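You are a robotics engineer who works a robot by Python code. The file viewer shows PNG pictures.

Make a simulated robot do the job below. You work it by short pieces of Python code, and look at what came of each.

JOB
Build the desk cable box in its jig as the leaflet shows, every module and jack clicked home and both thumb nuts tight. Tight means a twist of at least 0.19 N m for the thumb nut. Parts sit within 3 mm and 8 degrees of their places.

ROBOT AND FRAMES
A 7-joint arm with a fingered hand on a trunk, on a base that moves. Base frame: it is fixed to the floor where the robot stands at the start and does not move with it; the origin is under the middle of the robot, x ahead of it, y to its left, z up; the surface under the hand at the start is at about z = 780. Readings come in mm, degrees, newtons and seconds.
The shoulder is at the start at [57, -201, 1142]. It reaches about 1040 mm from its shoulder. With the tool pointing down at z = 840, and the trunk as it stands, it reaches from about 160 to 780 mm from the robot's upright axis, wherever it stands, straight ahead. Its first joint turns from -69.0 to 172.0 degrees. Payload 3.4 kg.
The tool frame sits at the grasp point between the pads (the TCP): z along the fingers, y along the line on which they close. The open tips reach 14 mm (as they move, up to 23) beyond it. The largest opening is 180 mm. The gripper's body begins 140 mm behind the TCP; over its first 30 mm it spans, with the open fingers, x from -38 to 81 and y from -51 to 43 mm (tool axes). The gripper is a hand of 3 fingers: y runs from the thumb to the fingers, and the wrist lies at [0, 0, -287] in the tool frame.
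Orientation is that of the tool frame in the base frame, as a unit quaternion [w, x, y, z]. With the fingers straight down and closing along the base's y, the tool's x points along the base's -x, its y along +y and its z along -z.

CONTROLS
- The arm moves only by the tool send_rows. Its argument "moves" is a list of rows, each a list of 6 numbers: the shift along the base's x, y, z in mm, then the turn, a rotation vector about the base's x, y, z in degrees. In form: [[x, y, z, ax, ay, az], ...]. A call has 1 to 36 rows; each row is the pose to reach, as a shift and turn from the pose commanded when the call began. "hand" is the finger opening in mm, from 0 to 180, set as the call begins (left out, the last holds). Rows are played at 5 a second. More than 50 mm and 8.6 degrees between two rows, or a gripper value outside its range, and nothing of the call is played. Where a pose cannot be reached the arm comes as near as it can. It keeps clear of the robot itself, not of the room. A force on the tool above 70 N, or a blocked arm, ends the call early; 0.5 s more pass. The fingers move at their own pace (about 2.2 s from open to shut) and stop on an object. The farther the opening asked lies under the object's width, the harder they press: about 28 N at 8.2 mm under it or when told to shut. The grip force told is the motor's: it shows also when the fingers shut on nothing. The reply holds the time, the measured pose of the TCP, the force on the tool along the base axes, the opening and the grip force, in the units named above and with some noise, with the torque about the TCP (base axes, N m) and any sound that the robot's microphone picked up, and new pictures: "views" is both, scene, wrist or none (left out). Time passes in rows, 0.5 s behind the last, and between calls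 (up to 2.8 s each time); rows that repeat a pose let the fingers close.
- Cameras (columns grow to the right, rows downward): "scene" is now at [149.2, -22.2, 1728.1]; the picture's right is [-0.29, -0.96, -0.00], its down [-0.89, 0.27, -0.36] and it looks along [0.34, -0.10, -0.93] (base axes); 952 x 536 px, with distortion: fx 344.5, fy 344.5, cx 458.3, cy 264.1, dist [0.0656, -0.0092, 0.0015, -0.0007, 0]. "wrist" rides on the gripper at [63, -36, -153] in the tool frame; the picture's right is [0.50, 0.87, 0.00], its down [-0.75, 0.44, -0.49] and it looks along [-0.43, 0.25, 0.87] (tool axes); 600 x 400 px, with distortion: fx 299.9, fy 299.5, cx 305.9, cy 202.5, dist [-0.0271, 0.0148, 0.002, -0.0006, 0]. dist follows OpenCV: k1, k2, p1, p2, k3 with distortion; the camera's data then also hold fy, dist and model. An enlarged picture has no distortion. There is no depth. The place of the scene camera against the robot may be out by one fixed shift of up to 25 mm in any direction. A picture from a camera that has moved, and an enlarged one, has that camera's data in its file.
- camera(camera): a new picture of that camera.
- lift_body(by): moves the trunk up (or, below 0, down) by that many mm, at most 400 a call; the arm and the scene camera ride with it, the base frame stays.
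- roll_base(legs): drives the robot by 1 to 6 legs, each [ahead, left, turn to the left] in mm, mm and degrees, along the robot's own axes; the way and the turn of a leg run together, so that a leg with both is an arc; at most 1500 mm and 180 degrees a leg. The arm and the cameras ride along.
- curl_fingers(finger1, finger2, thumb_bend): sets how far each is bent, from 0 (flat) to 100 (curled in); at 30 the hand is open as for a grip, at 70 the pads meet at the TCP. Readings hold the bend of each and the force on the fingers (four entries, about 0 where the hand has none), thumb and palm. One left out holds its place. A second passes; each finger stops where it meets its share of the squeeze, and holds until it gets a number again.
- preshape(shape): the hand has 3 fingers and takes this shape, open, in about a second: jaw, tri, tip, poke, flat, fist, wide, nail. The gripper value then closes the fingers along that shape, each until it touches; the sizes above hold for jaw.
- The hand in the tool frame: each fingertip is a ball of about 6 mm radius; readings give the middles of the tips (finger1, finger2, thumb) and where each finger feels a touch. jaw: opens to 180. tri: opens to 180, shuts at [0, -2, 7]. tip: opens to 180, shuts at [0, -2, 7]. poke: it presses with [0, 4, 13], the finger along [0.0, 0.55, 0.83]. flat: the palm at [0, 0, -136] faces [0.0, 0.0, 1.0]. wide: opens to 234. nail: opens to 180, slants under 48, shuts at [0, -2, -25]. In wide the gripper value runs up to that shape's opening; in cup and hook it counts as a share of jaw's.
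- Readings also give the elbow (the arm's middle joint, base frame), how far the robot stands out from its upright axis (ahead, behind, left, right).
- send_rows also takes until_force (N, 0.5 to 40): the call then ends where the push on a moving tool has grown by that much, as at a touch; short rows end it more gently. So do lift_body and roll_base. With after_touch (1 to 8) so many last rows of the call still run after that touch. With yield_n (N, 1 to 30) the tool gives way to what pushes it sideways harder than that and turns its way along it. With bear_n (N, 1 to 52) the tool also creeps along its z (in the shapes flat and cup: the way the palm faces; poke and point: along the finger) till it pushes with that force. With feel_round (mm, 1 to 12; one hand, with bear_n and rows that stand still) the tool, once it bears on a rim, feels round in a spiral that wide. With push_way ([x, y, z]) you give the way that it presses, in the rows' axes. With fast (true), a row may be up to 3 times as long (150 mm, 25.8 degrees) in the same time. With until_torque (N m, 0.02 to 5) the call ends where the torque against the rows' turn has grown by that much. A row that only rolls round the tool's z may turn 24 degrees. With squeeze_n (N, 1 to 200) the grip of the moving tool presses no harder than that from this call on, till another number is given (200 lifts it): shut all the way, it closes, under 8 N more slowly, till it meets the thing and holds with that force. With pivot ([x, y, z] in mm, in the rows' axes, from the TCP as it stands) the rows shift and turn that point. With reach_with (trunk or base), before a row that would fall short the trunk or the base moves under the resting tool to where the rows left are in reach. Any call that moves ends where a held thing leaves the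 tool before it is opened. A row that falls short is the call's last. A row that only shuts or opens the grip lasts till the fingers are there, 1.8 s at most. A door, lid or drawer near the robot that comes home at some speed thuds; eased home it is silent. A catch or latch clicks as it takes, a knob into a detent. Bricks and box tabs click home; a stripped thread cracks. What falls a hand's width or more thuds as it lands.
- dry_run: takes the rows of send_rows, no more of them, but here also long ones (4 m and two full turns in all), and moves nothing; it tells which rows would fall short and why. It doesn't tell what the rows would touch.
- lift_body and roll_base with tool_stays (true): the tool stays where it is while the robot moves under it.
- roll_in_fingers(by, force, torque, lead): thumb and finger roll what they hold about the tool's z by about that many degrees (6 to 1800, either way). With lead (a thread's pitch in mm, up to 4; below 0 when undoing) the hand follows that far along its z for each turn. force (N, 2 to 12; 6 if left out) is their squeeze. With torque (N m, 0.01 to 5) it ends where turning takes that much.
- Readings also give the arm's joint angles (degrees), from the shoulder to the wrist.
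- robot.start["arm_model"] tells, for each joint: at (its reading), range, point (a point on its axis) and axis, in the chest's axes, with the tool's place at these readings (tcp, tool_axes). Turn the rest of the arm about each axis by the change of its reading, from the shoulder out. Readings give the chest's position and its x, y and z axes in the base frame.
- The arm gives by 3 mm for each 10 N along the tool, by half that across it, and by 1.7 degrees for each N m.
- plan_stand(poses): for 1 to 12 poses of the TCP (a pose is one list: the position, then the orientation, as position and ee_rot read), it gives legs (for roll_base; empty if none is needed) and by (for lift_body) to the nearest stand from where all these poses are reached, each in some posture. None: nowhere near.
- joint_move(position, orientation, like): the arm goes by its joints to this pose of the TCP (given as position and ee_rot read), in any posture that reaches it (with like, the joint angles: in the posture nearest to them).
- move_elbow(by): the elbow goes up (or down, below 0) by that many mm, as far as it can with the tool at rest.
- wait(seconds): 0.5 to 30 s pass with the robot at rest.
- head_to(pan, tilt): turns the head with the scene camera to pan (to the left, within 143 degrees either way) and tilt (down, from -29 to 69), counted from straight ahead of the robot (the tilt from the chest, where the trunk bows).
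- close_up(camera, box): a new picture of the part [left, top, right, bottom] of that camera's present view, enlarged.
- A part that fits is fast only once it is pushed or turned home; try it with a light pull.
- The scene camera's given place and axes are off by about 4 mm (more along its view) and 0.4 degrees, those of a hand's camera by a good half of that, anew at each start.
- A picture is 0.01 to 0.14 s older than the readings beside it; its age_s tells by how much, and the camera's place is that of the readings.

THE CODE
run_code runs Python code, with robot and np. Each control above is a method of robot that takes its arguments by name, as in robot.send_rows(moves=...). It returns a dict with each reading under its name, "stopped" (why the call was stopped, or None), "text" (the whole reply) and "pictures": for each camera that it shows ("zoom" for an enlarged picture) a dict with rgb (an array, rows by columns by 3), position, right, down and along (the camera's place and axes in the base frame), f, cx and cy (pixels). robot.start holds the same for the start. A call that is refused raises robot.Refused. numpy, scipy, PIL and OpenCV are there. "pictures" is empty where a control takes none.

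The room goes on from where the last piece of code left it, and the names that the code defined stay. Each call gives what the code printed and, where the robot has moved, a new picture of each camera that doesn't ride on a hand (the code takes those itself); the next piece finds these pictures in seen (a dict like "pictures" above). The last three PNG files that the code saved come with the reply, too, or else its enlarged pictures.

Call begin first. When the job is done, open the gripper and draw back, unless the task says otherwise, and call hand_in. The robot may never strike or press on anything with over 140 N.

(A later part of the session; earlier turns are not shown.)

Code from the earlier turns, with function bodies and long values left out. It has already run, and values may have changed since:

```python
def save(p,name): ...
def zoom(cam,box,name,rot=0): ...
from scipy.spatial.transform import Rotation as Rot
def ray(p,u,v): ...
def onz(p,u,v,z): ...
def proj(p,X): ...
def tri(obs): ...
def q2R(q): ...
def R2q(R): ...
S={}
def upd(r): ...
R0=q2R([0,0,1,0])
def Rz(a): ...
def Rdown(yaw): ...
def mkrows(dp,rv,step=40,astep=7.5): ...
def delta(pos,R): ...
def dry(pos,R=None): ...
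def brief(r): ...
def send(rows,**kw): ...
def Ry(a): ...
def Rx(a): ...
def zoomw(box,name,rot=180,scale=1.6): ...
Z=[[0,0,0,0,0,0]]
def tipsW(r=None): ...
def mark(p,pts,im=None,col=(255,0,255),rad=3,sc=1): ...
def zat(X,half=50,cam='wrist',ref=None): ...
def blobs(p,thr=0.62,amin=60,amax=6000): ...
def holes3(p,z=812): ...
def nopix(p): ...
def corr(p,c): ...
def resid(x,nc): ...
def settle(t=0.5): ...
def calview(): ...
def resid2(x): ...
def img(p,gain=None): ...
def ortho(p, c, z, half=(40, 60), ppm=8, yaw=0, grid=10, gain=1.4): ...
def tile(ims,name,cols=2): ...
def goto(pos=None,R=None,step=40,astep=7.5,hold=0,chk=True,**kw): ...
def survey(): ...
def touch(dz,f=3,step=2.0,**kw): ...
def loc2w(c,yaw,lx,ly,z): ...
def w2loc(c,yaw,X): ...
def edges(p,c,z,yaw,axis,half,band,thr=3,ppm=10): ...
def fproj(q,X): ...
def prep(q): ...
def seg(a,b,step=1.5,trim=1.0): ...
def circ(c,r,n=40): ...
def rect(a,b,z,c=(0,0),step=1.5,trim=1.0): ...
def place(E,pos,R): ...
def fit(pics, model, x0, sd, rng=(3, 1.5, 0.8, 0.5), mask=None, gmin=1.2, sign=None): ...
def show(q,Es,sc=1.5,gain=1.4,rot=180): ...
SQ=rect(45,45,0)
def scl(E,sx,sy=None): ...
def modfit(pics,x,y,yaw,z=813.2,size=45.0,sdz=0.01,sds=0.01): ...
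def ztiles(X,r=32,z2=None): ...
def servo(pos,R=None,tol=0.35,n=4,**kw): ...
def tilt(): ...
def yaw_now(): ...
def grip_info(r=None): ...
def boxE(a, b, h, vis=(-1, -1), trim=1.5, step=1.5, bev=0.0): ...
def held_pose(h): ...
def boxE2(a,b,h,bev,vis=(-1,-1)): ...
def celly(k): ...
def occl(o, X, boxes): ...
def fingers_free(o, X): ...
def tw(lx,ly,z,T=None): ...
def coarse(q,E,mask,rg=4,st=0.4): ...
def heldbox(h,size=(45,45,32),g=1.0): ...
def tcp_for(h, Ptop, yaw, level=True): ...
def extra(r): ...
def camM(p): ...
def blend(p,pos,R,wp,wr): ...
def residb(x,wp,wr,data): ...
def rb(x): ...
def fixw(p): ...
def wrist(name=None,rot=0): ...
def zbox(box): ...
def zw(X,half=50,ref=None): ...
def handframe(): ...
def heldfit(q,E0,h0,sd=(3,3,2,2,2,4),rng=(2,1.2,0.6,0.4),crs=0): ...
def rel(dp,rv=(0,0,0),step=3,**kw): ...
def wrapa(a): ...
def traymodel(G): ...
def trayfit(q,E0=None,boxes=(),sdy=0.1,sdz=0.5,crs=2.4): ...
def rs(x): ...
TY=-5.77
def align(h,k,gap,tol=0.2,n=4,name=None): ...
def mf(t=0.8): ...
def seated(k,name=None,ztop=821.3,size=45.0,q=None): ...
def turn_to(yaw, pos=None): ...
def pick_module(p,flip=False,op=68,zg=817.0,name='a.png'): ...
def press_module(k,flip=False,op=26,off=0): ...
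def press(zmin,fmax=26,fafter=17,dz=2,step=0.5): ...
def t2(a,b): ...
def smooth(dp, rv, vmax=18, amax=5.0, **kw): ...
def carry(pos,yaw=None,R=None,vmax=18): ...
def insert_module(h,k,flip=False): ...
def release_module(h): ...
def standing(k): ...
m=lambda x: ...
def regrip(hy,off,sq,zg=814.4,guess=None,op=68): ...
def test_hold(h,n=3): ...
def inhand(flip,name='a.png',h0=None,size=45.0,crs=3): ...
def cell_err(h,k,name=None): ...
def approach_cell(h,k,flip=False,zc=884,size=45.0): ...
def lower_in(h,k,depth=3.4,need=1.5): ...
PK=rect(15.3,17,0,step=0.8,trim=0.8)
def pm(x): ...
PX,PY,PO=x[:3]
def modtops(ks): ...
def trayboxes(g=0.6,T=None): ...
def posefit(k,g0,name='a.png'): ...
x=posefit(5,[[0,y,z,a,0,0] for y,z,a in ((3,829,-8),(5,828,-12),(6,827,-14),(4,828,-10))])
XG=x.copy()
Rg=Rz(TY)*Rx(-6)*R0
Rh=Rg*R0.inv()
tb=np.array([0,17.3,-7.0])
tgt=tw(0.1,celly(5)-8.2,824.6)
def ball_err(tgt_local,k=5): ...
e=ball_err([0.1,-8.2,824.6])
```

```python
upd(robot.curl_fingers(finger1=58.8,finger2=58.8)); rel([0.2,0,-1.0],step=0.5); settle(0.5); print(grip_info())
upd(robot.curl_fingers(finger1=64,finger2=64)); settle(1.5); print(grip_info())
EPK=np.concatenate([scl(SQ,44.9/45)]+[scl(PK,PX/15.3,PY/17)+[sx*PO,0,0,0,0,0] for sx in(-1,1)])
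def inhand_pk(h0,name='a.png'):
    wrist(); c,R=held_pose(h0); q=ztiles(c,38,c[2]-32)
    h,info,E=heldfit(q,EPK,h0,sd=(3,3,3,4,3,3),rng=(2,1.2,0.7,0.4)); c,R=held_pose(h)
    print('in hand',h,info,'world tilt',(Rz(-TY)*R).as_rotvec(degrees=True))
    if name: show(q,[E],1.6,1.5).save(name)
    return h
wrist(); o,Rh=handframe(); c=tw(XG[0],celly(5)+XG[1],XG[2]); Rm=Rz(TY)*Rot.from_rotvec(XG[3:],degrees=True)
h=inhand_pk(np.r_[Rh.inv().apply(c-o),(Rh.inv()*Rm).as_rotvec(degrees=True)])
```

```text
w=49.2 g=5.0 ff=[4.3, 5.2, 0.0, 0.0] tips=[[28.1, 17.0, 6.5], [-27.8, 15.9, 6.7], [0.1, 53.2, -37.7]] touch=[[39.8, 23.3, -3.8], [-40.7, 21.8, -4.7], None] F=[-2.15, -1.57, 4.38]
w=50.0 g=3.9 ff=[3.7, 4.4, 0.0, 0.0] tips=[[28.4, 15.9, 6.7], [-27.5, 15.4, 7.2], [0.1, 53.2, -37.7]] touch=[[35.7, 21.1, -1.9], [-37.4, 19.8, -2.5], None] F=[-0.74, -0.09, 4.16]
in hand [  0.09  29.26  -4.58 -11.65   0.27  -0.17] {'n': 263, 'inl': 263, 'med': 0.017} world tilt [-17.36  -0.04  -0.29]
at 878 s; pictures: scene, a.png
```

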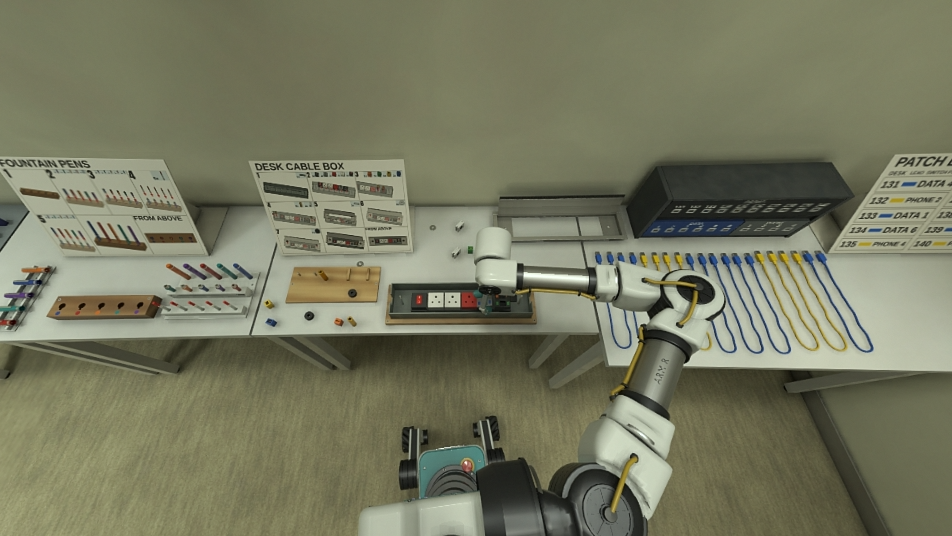

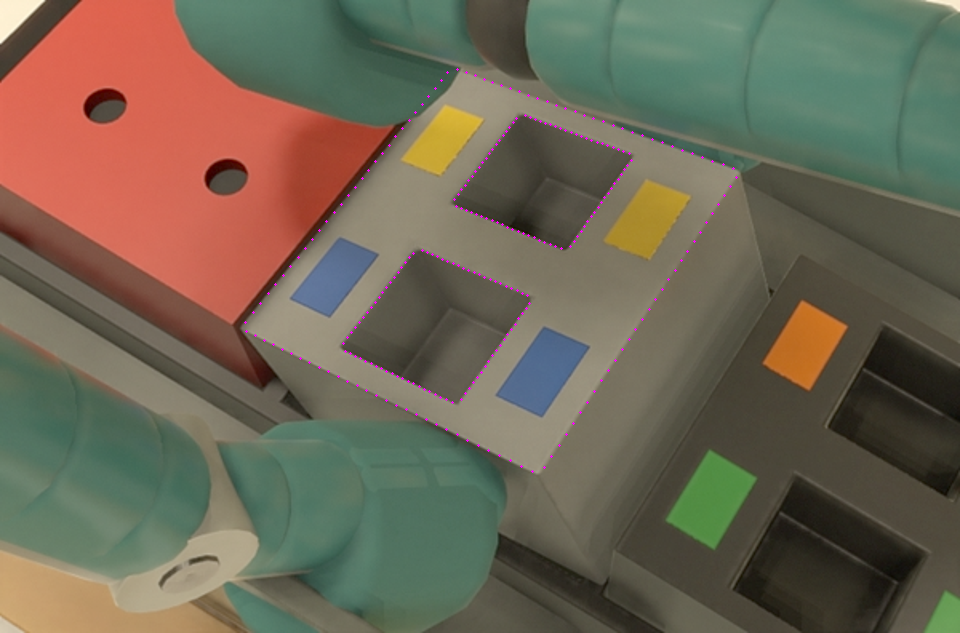

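```python
send(Z,squeeze_n=12); upd(robot.curl_fingers(finger1=65,finger2=65)); settle(1.5); print(grip_info())
rel([0,0,1.5],step=0.5); settle(1.5); print(grip_info()); h=inhand_pk(h)
```

```text
w=52.0 g=3.2 ff=[3.2, 3.9, 0.0, 0.0] tips=[[28.3, 15.4, 9.2], [-26.9, 14.2, 9.1], [0.1, 53.2, -37.7]] touch=[[25.5, 16.3, 7.6], [-29.1, 17.1, 3.7], None] F=[-0.44, 1.22, 4.58]
w=53.3 g=2.4 ff=[2.3, 2.0, 0.1, 0.1] tips=[[28.0, 15.3, 10.9], [-27.9, 14.6, 11.5], [0.1, 53.2, -37.7]] touch=[[22.5, 15.6, 10.8], [-23.2, 15.4, 10.9], None] F=[-0.43, 1.32, 2.25]
in hand [ -0.08  29.13  -5.53 -11.68   0.26   0.49] {'n': 261, 'inl': 261, 'med': 0.014} world tilt [-17.45   0.08   0.34]
at 883 s; pictures: scene, a.png
```

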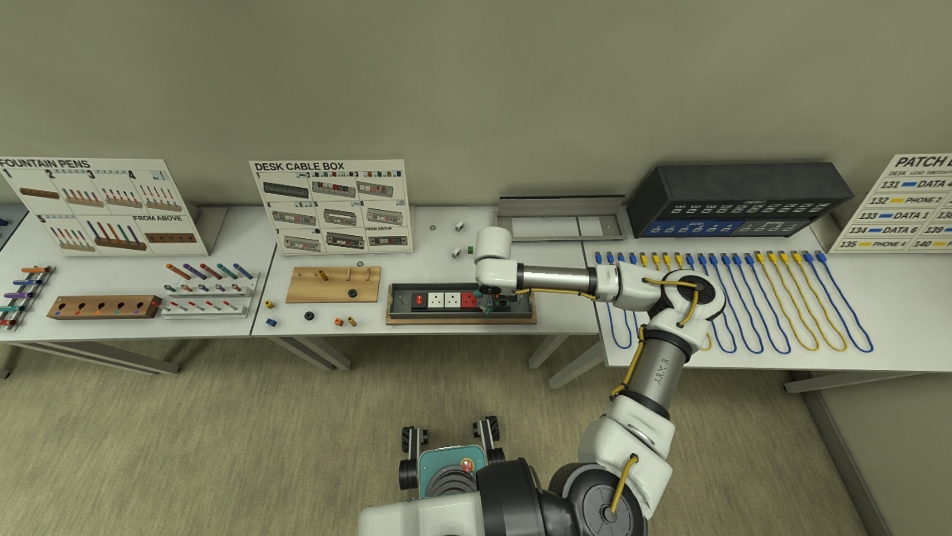

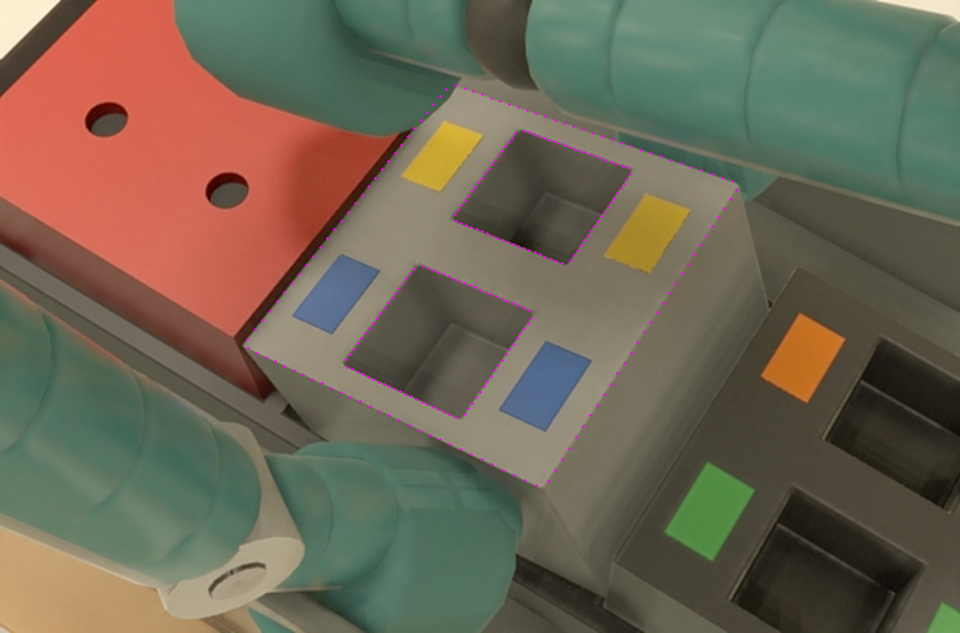

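```python
def rot_about(Pw,rv,shift=(0,0,0),n=5,**kw):
    piv=np.array(Pw)-S['bp']
    rows=[list(map(float,np.r_[np.array(shift)*(i+1)/n,np.array(rv)*(i+1)/n])) for i in range(n)]
    r=send(rows,pivot=list(map(float,piv)),**kw); extra(r); return r
ax=Rz(TY).apply([1,0,0])
rel([0,0,1.2],step=0.4); settle(1); print(grip_info()); h=inhand_pk(h)
for i in range(2):
    c,R=held_pose(h); Pw=c+R.apply([0,-22.5,-32])
    rot_about(Pw,ax*4,[0,0,0.3]); settle(1); print(grip_info()); h=inhand_pk(h)
```

```text
w=53.2 g=1.4 ff=[2.2, 1.8, 0.0, 0.1] tips=[[28.0, 15.3, 10.9], [-26.5, 15.0, 10.4], [0.1, 53.2, -37.7]] touch=[[22.9, 15.3, 11.0], [-21.8, 14.2, 10.9], None] F=[-0.01, 1.61, 1.76]
in hand [ 0.04 29.15 -5.41 -9.98  0.28  0.47] {'n': 259, 'inl': 259, 'med': 0.014} world tilt [-15.76   0.09   0.35]
w=53.3 g=2.7 ff=[2.1, 2.0, 0.1, 0.0] tips=[[26.4, 14.9, 10.6], [-27.1, 13.8, 10.9], [0.1, 53.2, -37.7]] touch=[[22.9, 15.1, 9.4], [-22.9, 14.2, 10.3], None] F=[0.19, 1.17, 1.65]
in hand [  0.22  29.06  -5.43 -10.     0.14   0.15] {'n': 258, 'inl': 258, 'med': 0.016} world tilt [-11.65   0.11   0.06]
w=53.6 g=2.0 ff=[2.0, 2.0, 0.0, 0.0] tips=[[27.3, 15.0, 10.6], [-27.1, 13.8, 10.9], [0.1, 53.2, -37.7]] touch=[[22.7, 15.0, 11.4], [-22.3, 13.3, 11.3], None] F=[0.13, 0.35, 0.3]
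in hand [ 0.25 28.65 -5.54 -9.4   0.01 -0.04] {'n': 257, 'inl': 257, 'med': 0.017} world tilt [-7.49  0.18 -0.17]
at 889 s; pictures: scene, a.png
```

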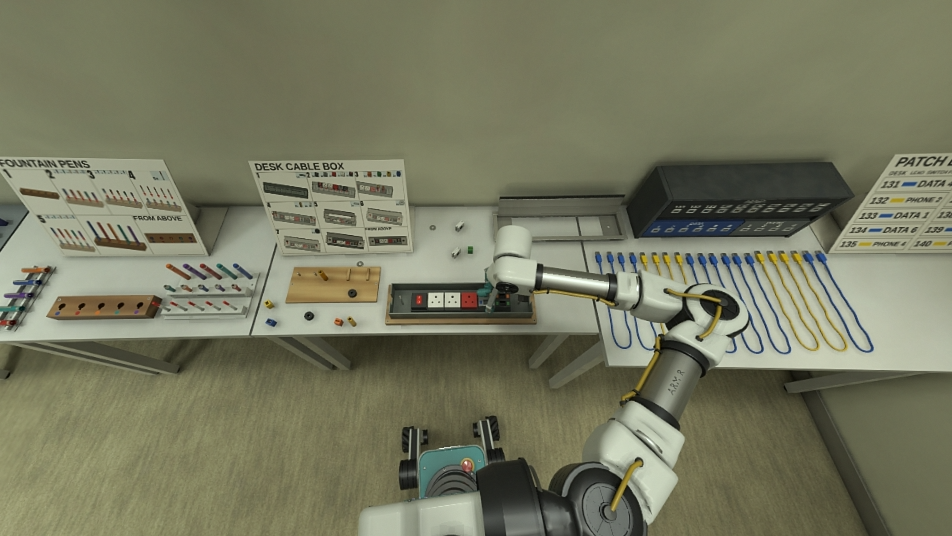

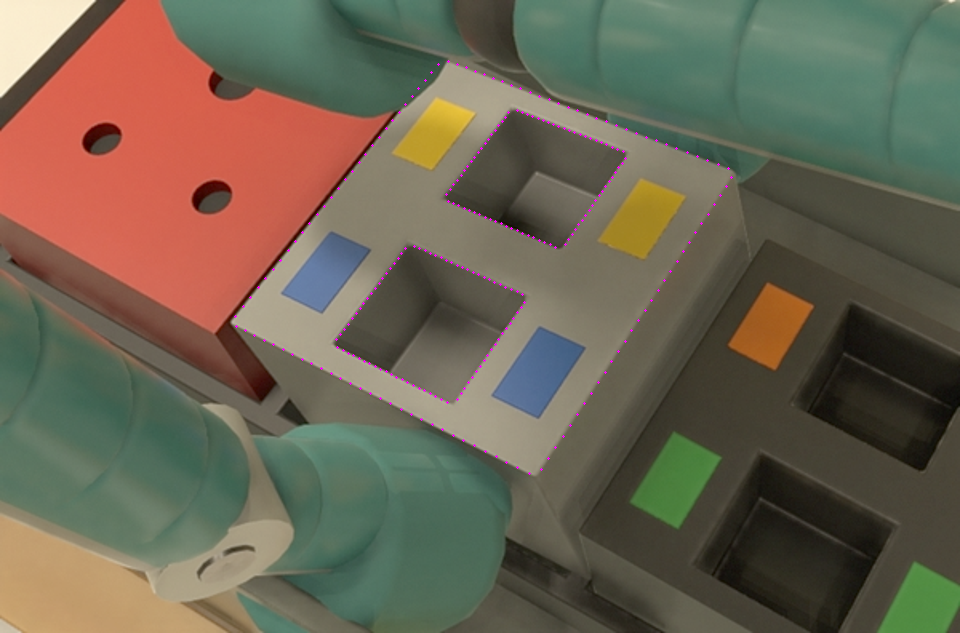

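```python
ay=Rz(TY).apply([0,1,0])
for i in range(2):
    c,R=held_pose(h); Pw=c+R.apply([0,-22.5,-32]); a_=-(Rz(-TY)*R).as_rotvec(degrees=True)[0]/(2-i)
    rot_about(Pw,ax*a_,ay*1.3+[0,0,0.6]); settle(1); print(grip_info()); h=inhand_pk(h)
e,dy,tl,z=cell_err(h,5,'b.png')
```

```text
w=53.7 g=2.1 ff=[2.0, 2.1, 0.0, 0.0] tips=[[27.2, 14.6, 10.8], [-27.1, 13.8, 10.9], [0.1, 53.2, -37.7]] touch=[[23.7, 14.6, 10.6], [-22.2, 13.7, 10.9], None] F=[0.34, 0.35, -0.75]
in hand [  0.32  28.31  -6.32 -11.01   0.15   0.06] {'n': 254, 'inl': 254, 'med': 0.012} world tilt [-5.22  0.2  -0.07]
w=53.7 g=1.8 ff=[2.0, 2.0, 0.0, 0.0] tips=[[27.2, 14.6, 10.8], [-27.1, 13.8, 10.9], [0.1, 53.2, -37.7]] touch=[[23.2, 13.6, 10.8], [-22.3, 14.2, 11.4], None] F=[-0.21, 0.28, -0.47]
in hand [  0.36  28.5   -7.01 -13.83   0.19   0.05] {'n': 259, 'inl': 259, 'med': 0.01} world tilt [-2.55  0.09 -0.06]
err [0.02 3.82] dyaw 0.18 tilt [ 2.53 -0.34] gap 1.6 tray [418.83 -27.46  -5.65  -0.  ] 307 493
at 895 s; pictures: scene, a.png, b.png
```

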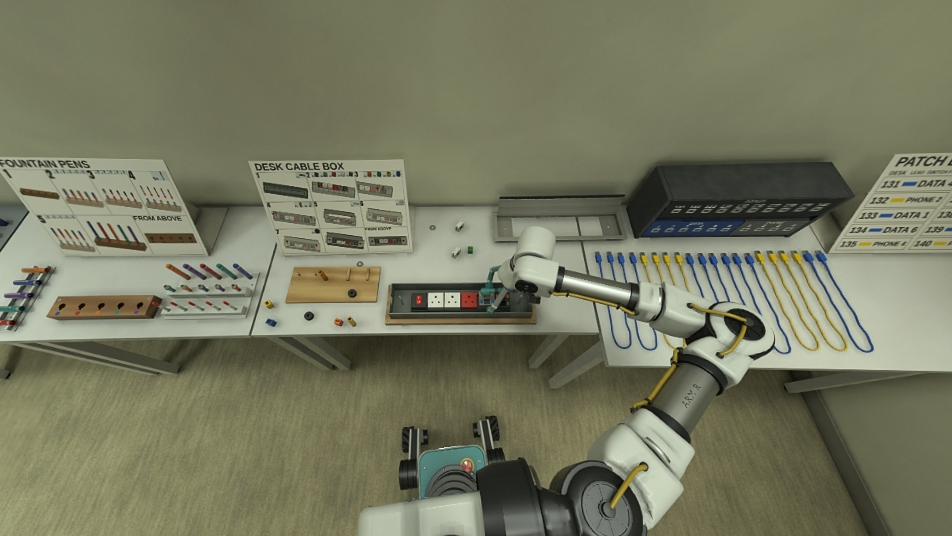

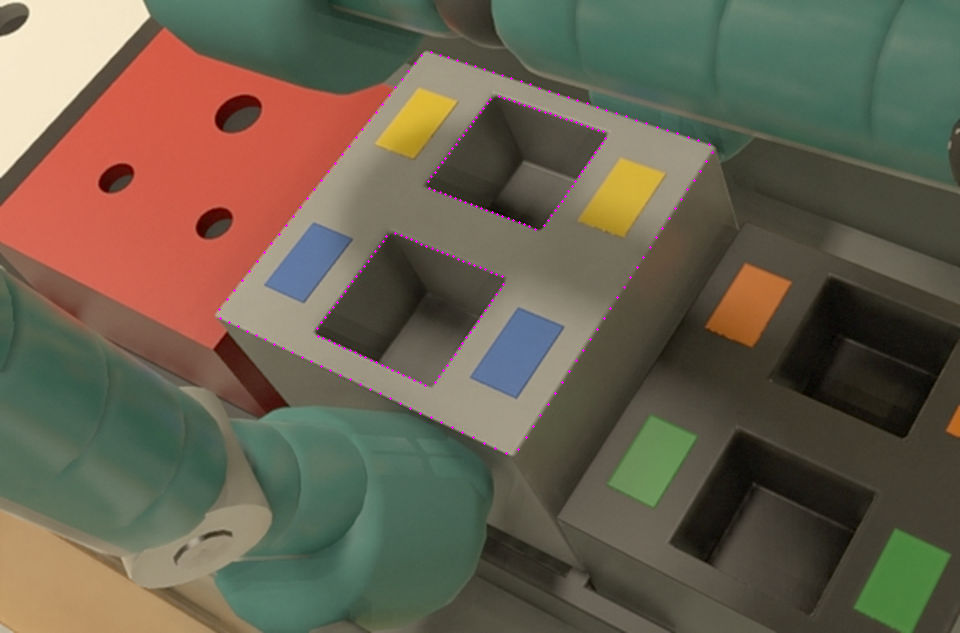

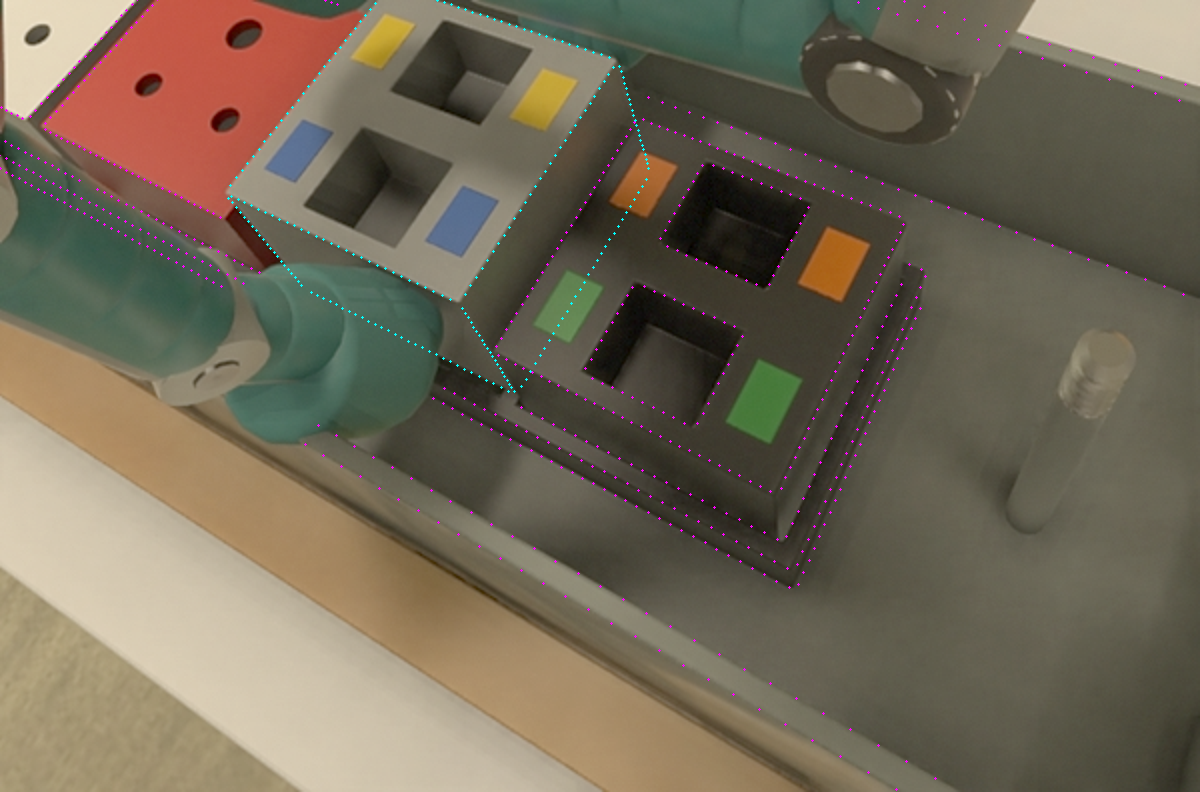

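```python
send(Z,squeeze_n=30); r=upd(robot.curl_fingers(finger1=70,finger2=70)); print(r['text']); settle(1.0); print(grip_info()); h=inhand_pk(h)
```

```text
time_s: 896.4
position: [408.7, -132.6, 835.3]
ee_rot: [0.006, 0.051, 0.994, 0.099]
force: [0.8, 3.4, 0.0]
mean force: [0.45, 2.16, 0.18]
torque: [0.04, -0.05, -0.02]
gripper_width: 55.6
grasp_force: 8.8
shape: fingers
bend: [60.0, 60.0, 100.0]
finger forces: [8.8, 9.3, 0.0, 0.1, 0.0, 0.0]
fingertips: [[27.1, 10.6, 12.0], [-26.8, 9.4, 11.3], [0.1, 53.2, -37.7]]
touch: [[22.6, 11.3, 12.4], [-22.0, 10.8, 12.6], -]
joint angles: [89.6, 59.8, -91.0, 126.5, 87.1, -76.1, -17.7]
elbow: [169.6, -471.5, 1146.9]
trunk travel left (down, up): [-276.0, 266.0]
robot x, y, heading: [-96.8, 45.9, 0.2]
stands out: [573.0, 285.0, 271.0, 590.0]
chest position: [-65.7, 41.7, 1169.4]
chest axes: [[0.9953, 0.0, -0.0972], [0.0004, 1.0, 0.0039], [0.0972, -0.0039, 0.9953]]
head pan, tilt: [-6.0, 62.1]
w=55.6 g=9.3 ff=[8.8, 9.3, 0.0, 0.0] tips=[[27.1, 10.6, 12.0], [-26.8, 9.4, 11.3], [0.1, 53.2, -37.7]] touch=[[24.0, 10.5, 11.8], [-22.6, 9.6, 11.8], None] F=[0.86, 3.41, 0.39]
in hand [  1.26  28.45  -9.15 -14.09  -1.7   -2.38] {'n': 155, 'inl': 155, 'med': 0.029} world tilt [-2.72 -1.62 -2.66]
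at 897 s; pictures: scene, a.png
```

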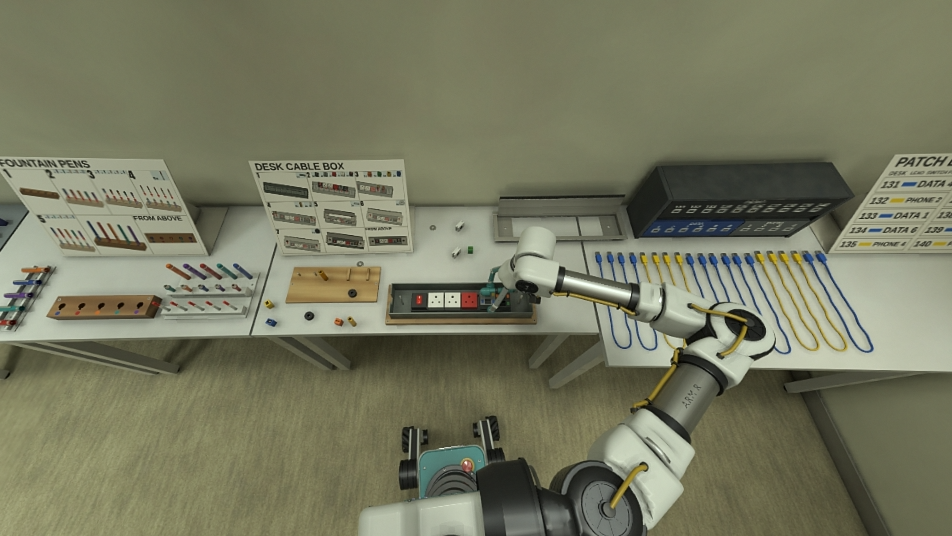

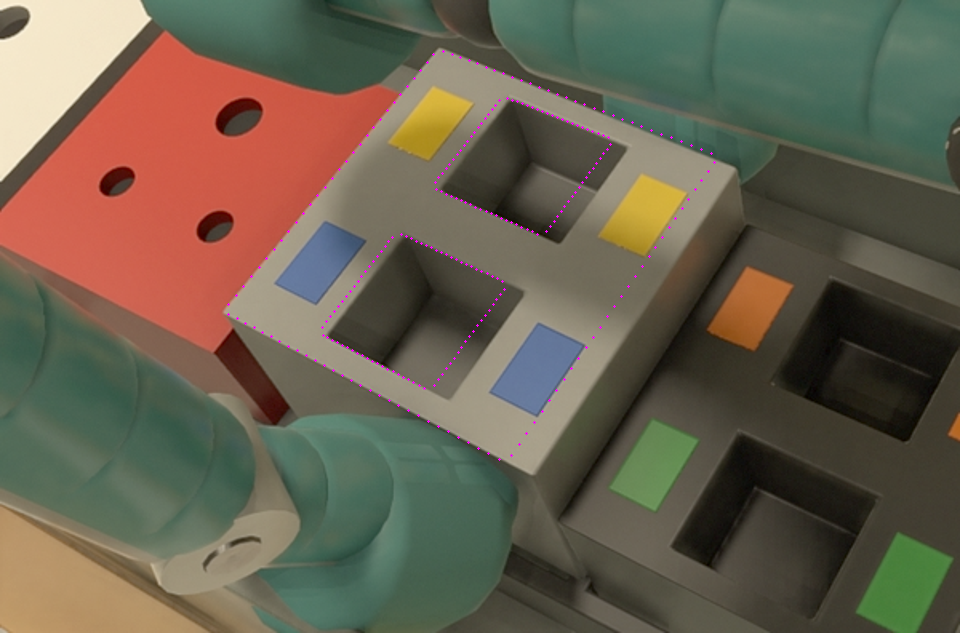

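```python
def inhand_pk(h0,name='a.png',multi=True):
    wrist(); c,R=held_pose(h0); q=ztiles(c,38,c[2]-32); best=None
    for d in ([0,0,0],[-2,0.5,2],[2,-0.5,-2],[-3.5,1,2],[-2,0,0],[2,0,0]) if multi else ([0,0,0],):
        g=np.array(h0,float); g[1]+=d[0]; g[2]+=d[1]; g[3]+=d[2]
        h,info,E=heldfit(q,EPK,g,sd=(3,3,3,4,3,3),rng=(2,1.2,0.7,0.4))
        if best is None or info['inl']>best[1]['inl']: best=(h,info,E)
        if info['inl']>235: break
    h,info,E=best; c,R=held_pose(h)
    print('in hand',h,info,'world tilt',(Rz(-TY)*R).as_rotvec(degrees=True))
    if name: show(q,[E],1.6,1.5).save(name)
    return h
h=np.array([0.36,26.3,-6.2,-11.3,0.2,0])
rel(ay*3+[0,0,0.5],step=0.8); settle(0.6); print(grip_info()); h=inhand_pk(h)
e,dy,tl,z=cell_err(h,5,'b.png')
```

```text
w=56.3 g=8.7 ff=[9.1, 9.2, 0.0, 0.0] tips=[[24.9, 8.2, 12.7], [-25.6, 10.3, 12.2], [0.1, 53.2, -37.7]] touch=[[23.0, 7.6, 11.9], [-22.4, 9.4, 11.9], None] F=[0.22, 0.14, -0.61]
in hand [  0.26  24.18  -7.11 -11.24   0.65   0.05] {'n': 256, 'inl': 256, 'med': 0.014} world tilt [ 0.01  0.52 -0.03]
err [0.98 3.59] dyaw 0.13 tilt [-0.06 -0.52] gap 1.1 tray [419.72 -27.75  -5.66  -0.17] 278 400
at 900 s; pictures: scene, a.png, b.png
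```

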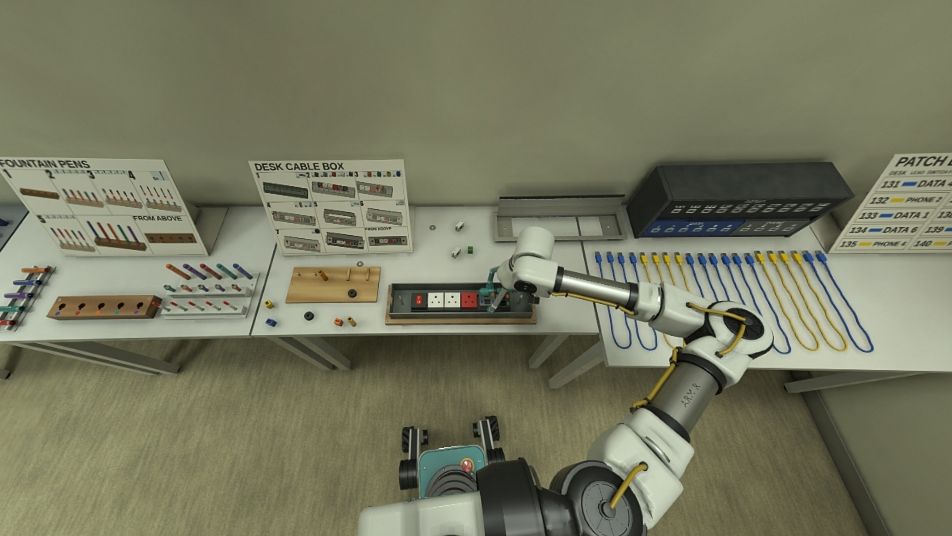

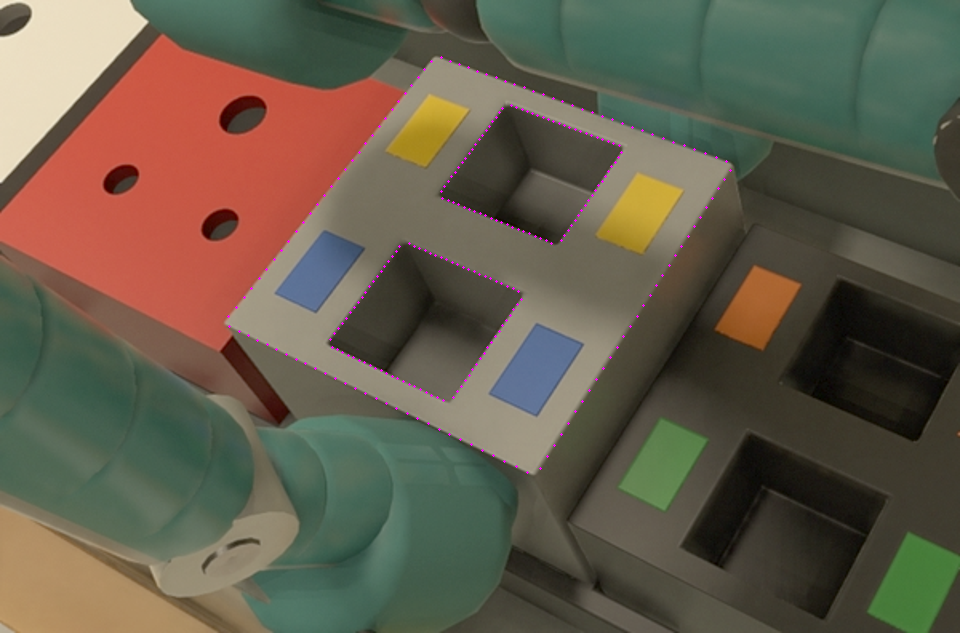

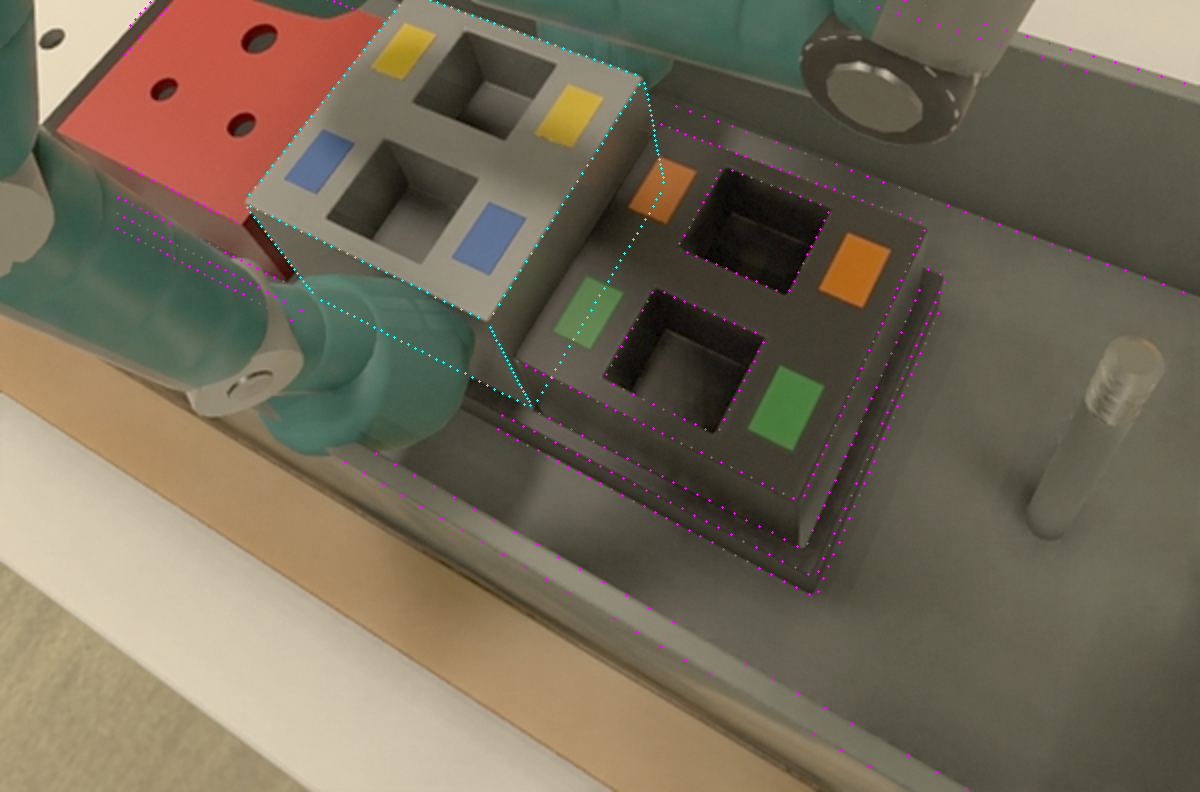

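```python
rel([e[0]*0.8,e[1],0.4],step=1); settle(0.5); h=inhand_pk(h); e,dy,tl,z=cell_err(h,5,'b.png'); print(grip_info())
```

```text
in hand [ -0.05  23.93  -7.65 -13.52   0.62   0.94] {'n': 255, 'inl': 255, 'med': 0.013} world tilt [-2.28  0.43  0.88]
err [-0.09  1.63] dyaw -0.77 tilt [ 2.23 -0.64] gap 0.9 tray [419.64 -27.94  -5.68  -0.77] 280 452
w=56.8 g=9.2 ff=[9.2, 9.1, 0.1, 0.0] tips=[[26.7, 8.5, 12.2], [-25.6, 10.3, 12.2], [0.1, 53.2, -37.7]] touch=[[23.8, 9.3, 12.0], [-22.7, 8.4, 11.5], None] F=[0.13, 0.06, -0.26]
at 902 s; pictures: scene, a.png, b.png
```

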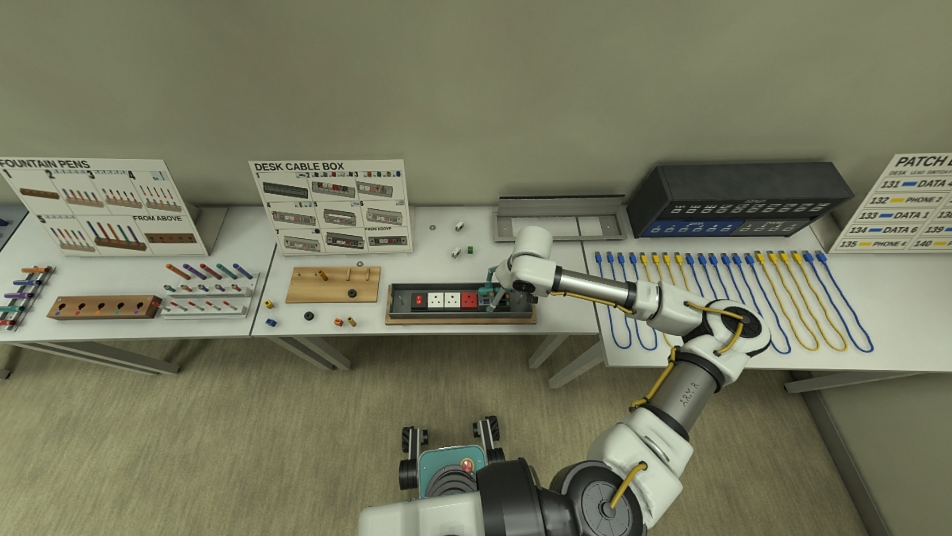

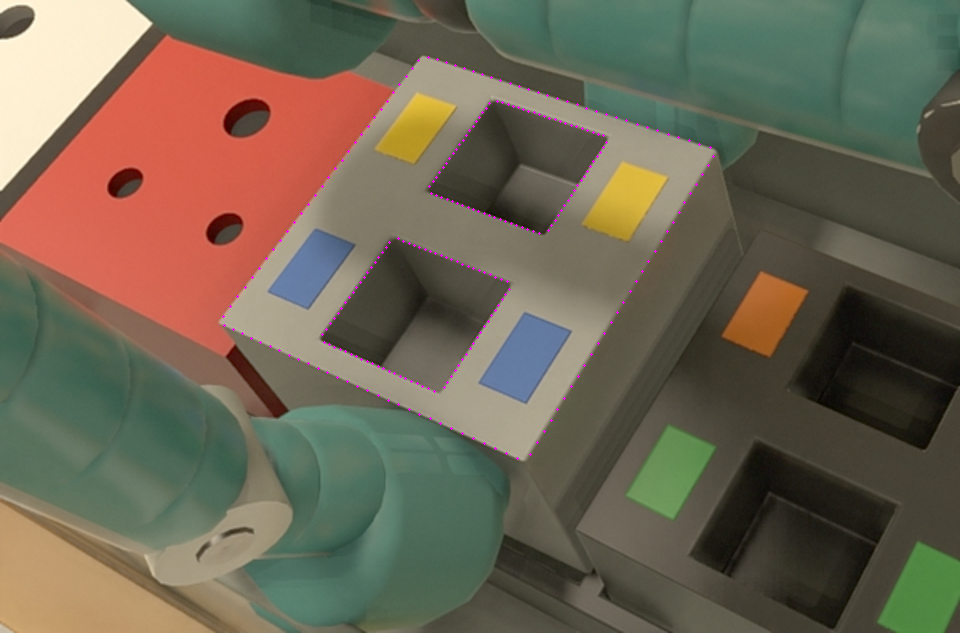

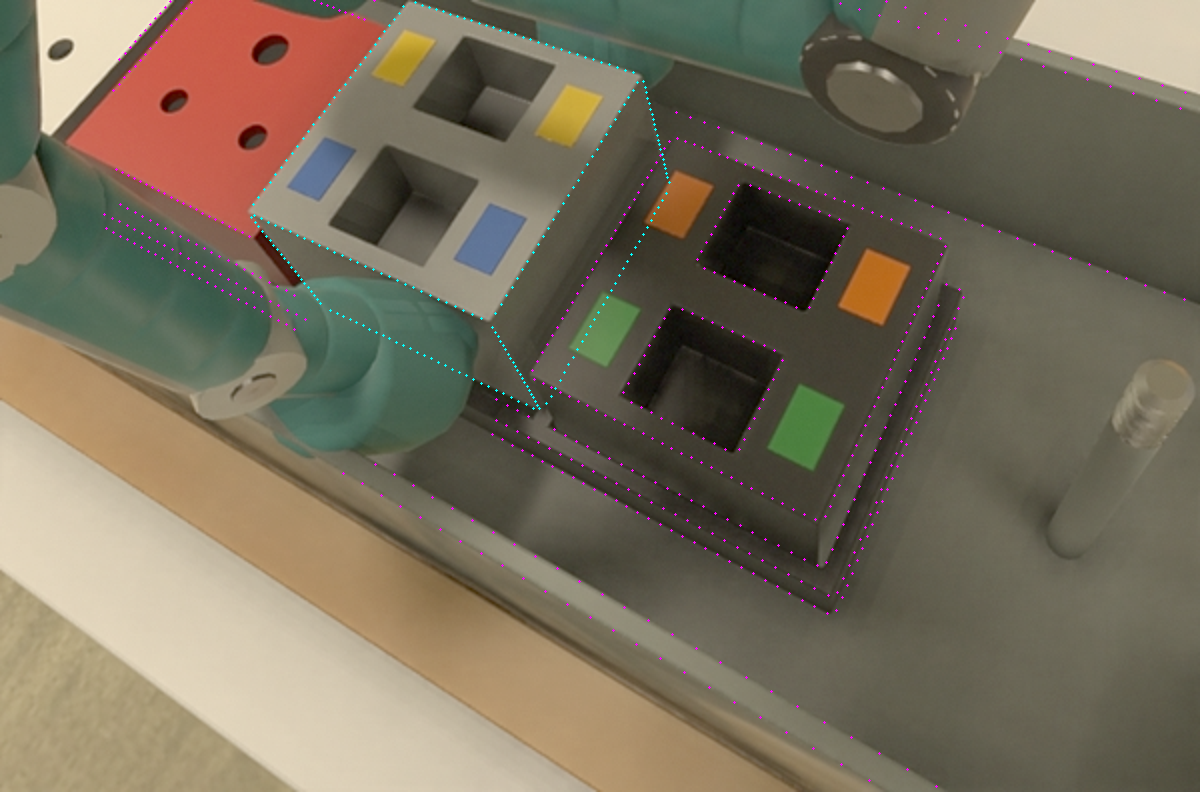

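```python
c,R=held_pose(h); piv=c+R.apply([0,0,-32])-S['bp']
a=np.array([0.1,1.9,0.5,tl[0],tl[1],dy])
rows=[a*0.5,a]+[a+[0,0.1,-0.8*i,0,0,0] for i in range(1,6)]
r=send(rows,pivot=list(map(float,piv)),until_force=4); extra(r); settle(0.5); print(grip_info())
h=inhand_pk(h); e,dy,tl,z=cell_err(h,5,'b.png')
```

```text
w=57.4 g=9.7 ff=[9.7, 9.0, 0.0, 0.1] tips=[[27.1, 7.9, 12.2], [-25.6, 10.3, 12.2], [0.1, 53.2, -37.7]] touch=[[23.4, 7.4, 11.6], [-22.1, 8.9, 12.1], None] F=[-0.99, -0.83, 1.52]
in hand [ -0.52  23.12  -6.6  -11.06   0.53   1.47] {'n': 254, 'inl': 254, 'med': 0.019} world tilt [ 2.11 -0.21  0.76]
err [-0.06 -0.03] dyaw -0.71 tilt [-2.08  0.41] gap -2.4 tray [418.99 -27.99  -5.72   0.5 ] 295 443
at 905 s; pictures: scene, a.png, b.png
```

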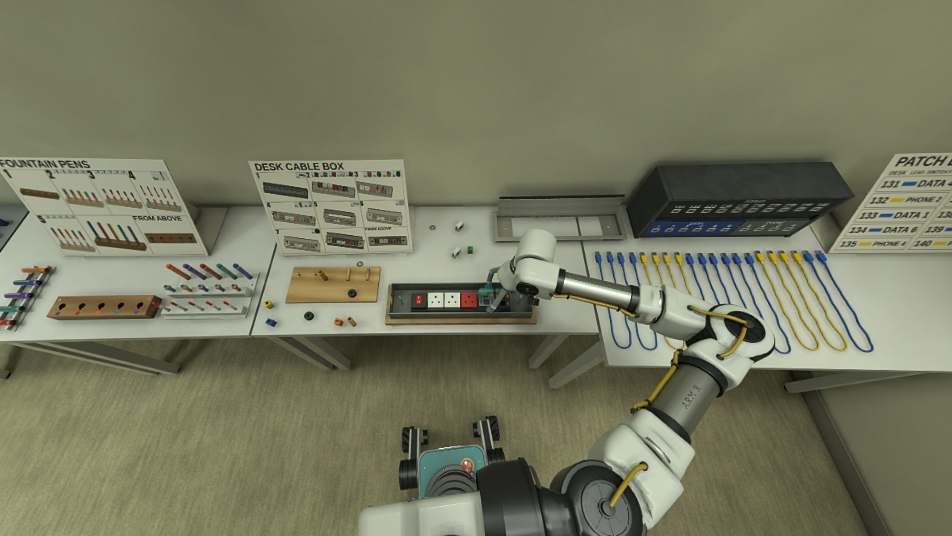

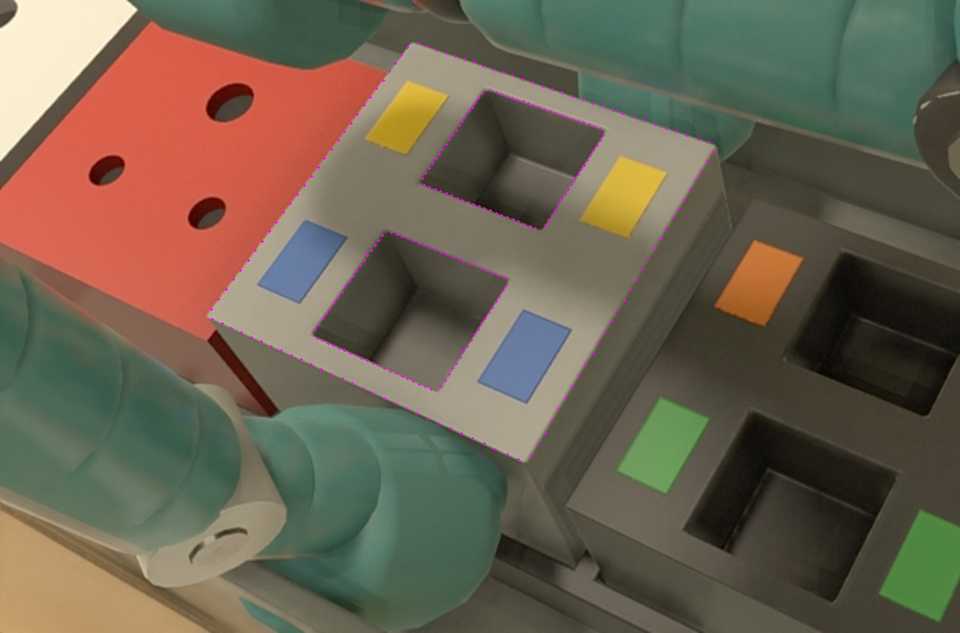

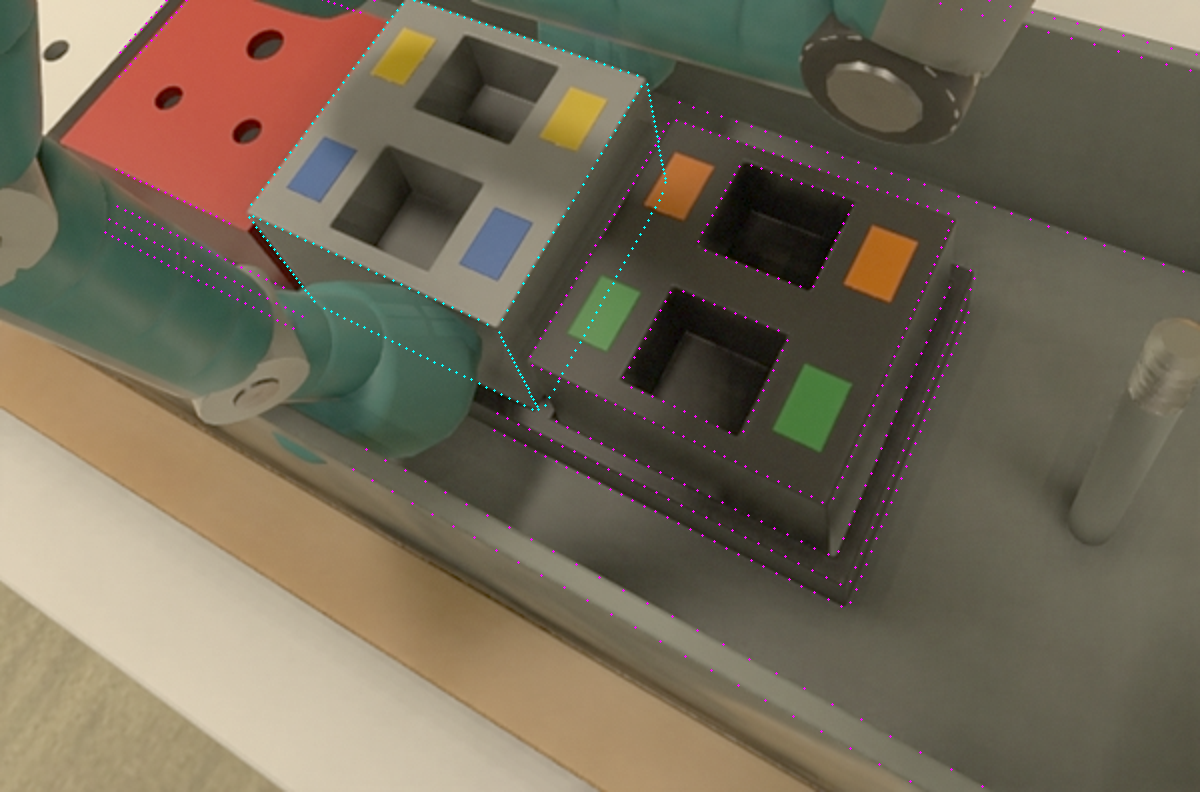

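```python
def track():
    global h
    settle(0.6); h=inhand_pk(h); e,dy,tl,z=cell_err(h,5,'b.png'); print(grip_info()); return e,dy,tl,z
rel([0,0.3,-0.9],step=0.4); e,dy,tl,z=track()
send(Z,squeeze_n=20); upd(robot.curl_fingers(finger1=62,finger2=62)); e,dy,tl,z=track()
```

```text
in hand [-0.28 22.38 -6.   -9.98  0.81  1.3 ] {'n': 253, 'inl': 253, 'med': 0.018} world tilt [3.33 0.19 0.67]
err [ 0.   -0.04] dyaw -0.59 tilt [-3.34  0.13] gap -2.8 tray [418.49 -27.44  -5.69   0.47] 267 422
w=57.6 g=9.6 ff=[9.6, 9.3, 0.0, 0.1] tips=[[26.7, 7.3, 10.5], [-26.4, 8.3, 11.8], [0.1, 53.2, -37.7]] touch=[[23.3, 7.8, 11.0], [-21.5, 8.2, 12.6], None] F=[-0.08, -1.66, 2.85]
in hand [-0.22 23.44 -4.78 -9.31  3.03  0.68] {'n': 77, 'inl': 72, 'med': 0.041} world tilt [3.92 2.37 0.39]
err [ 1.29 -1.56] dyaw -0.40 tilt [-4.13 -1.98] gap -2.3 tray [419.7  -27.74  -5.74  -1.4 ] 337 487
w=46.3 g=1.5 ff=[2.5, 1.4, 0.0, 0.1] tips=[[26.6, 22.9, 8.5], [-27.6, 24.0, 7.8], [0.1, 53.2, -37.7]] touch=[[21.9, 23.5, 8.0], [-23.1, 24.3, 7.6], None] F=[-1.15, -0.3, -0.04]
at 910 s; pictures: scene, a.png, b.png
```

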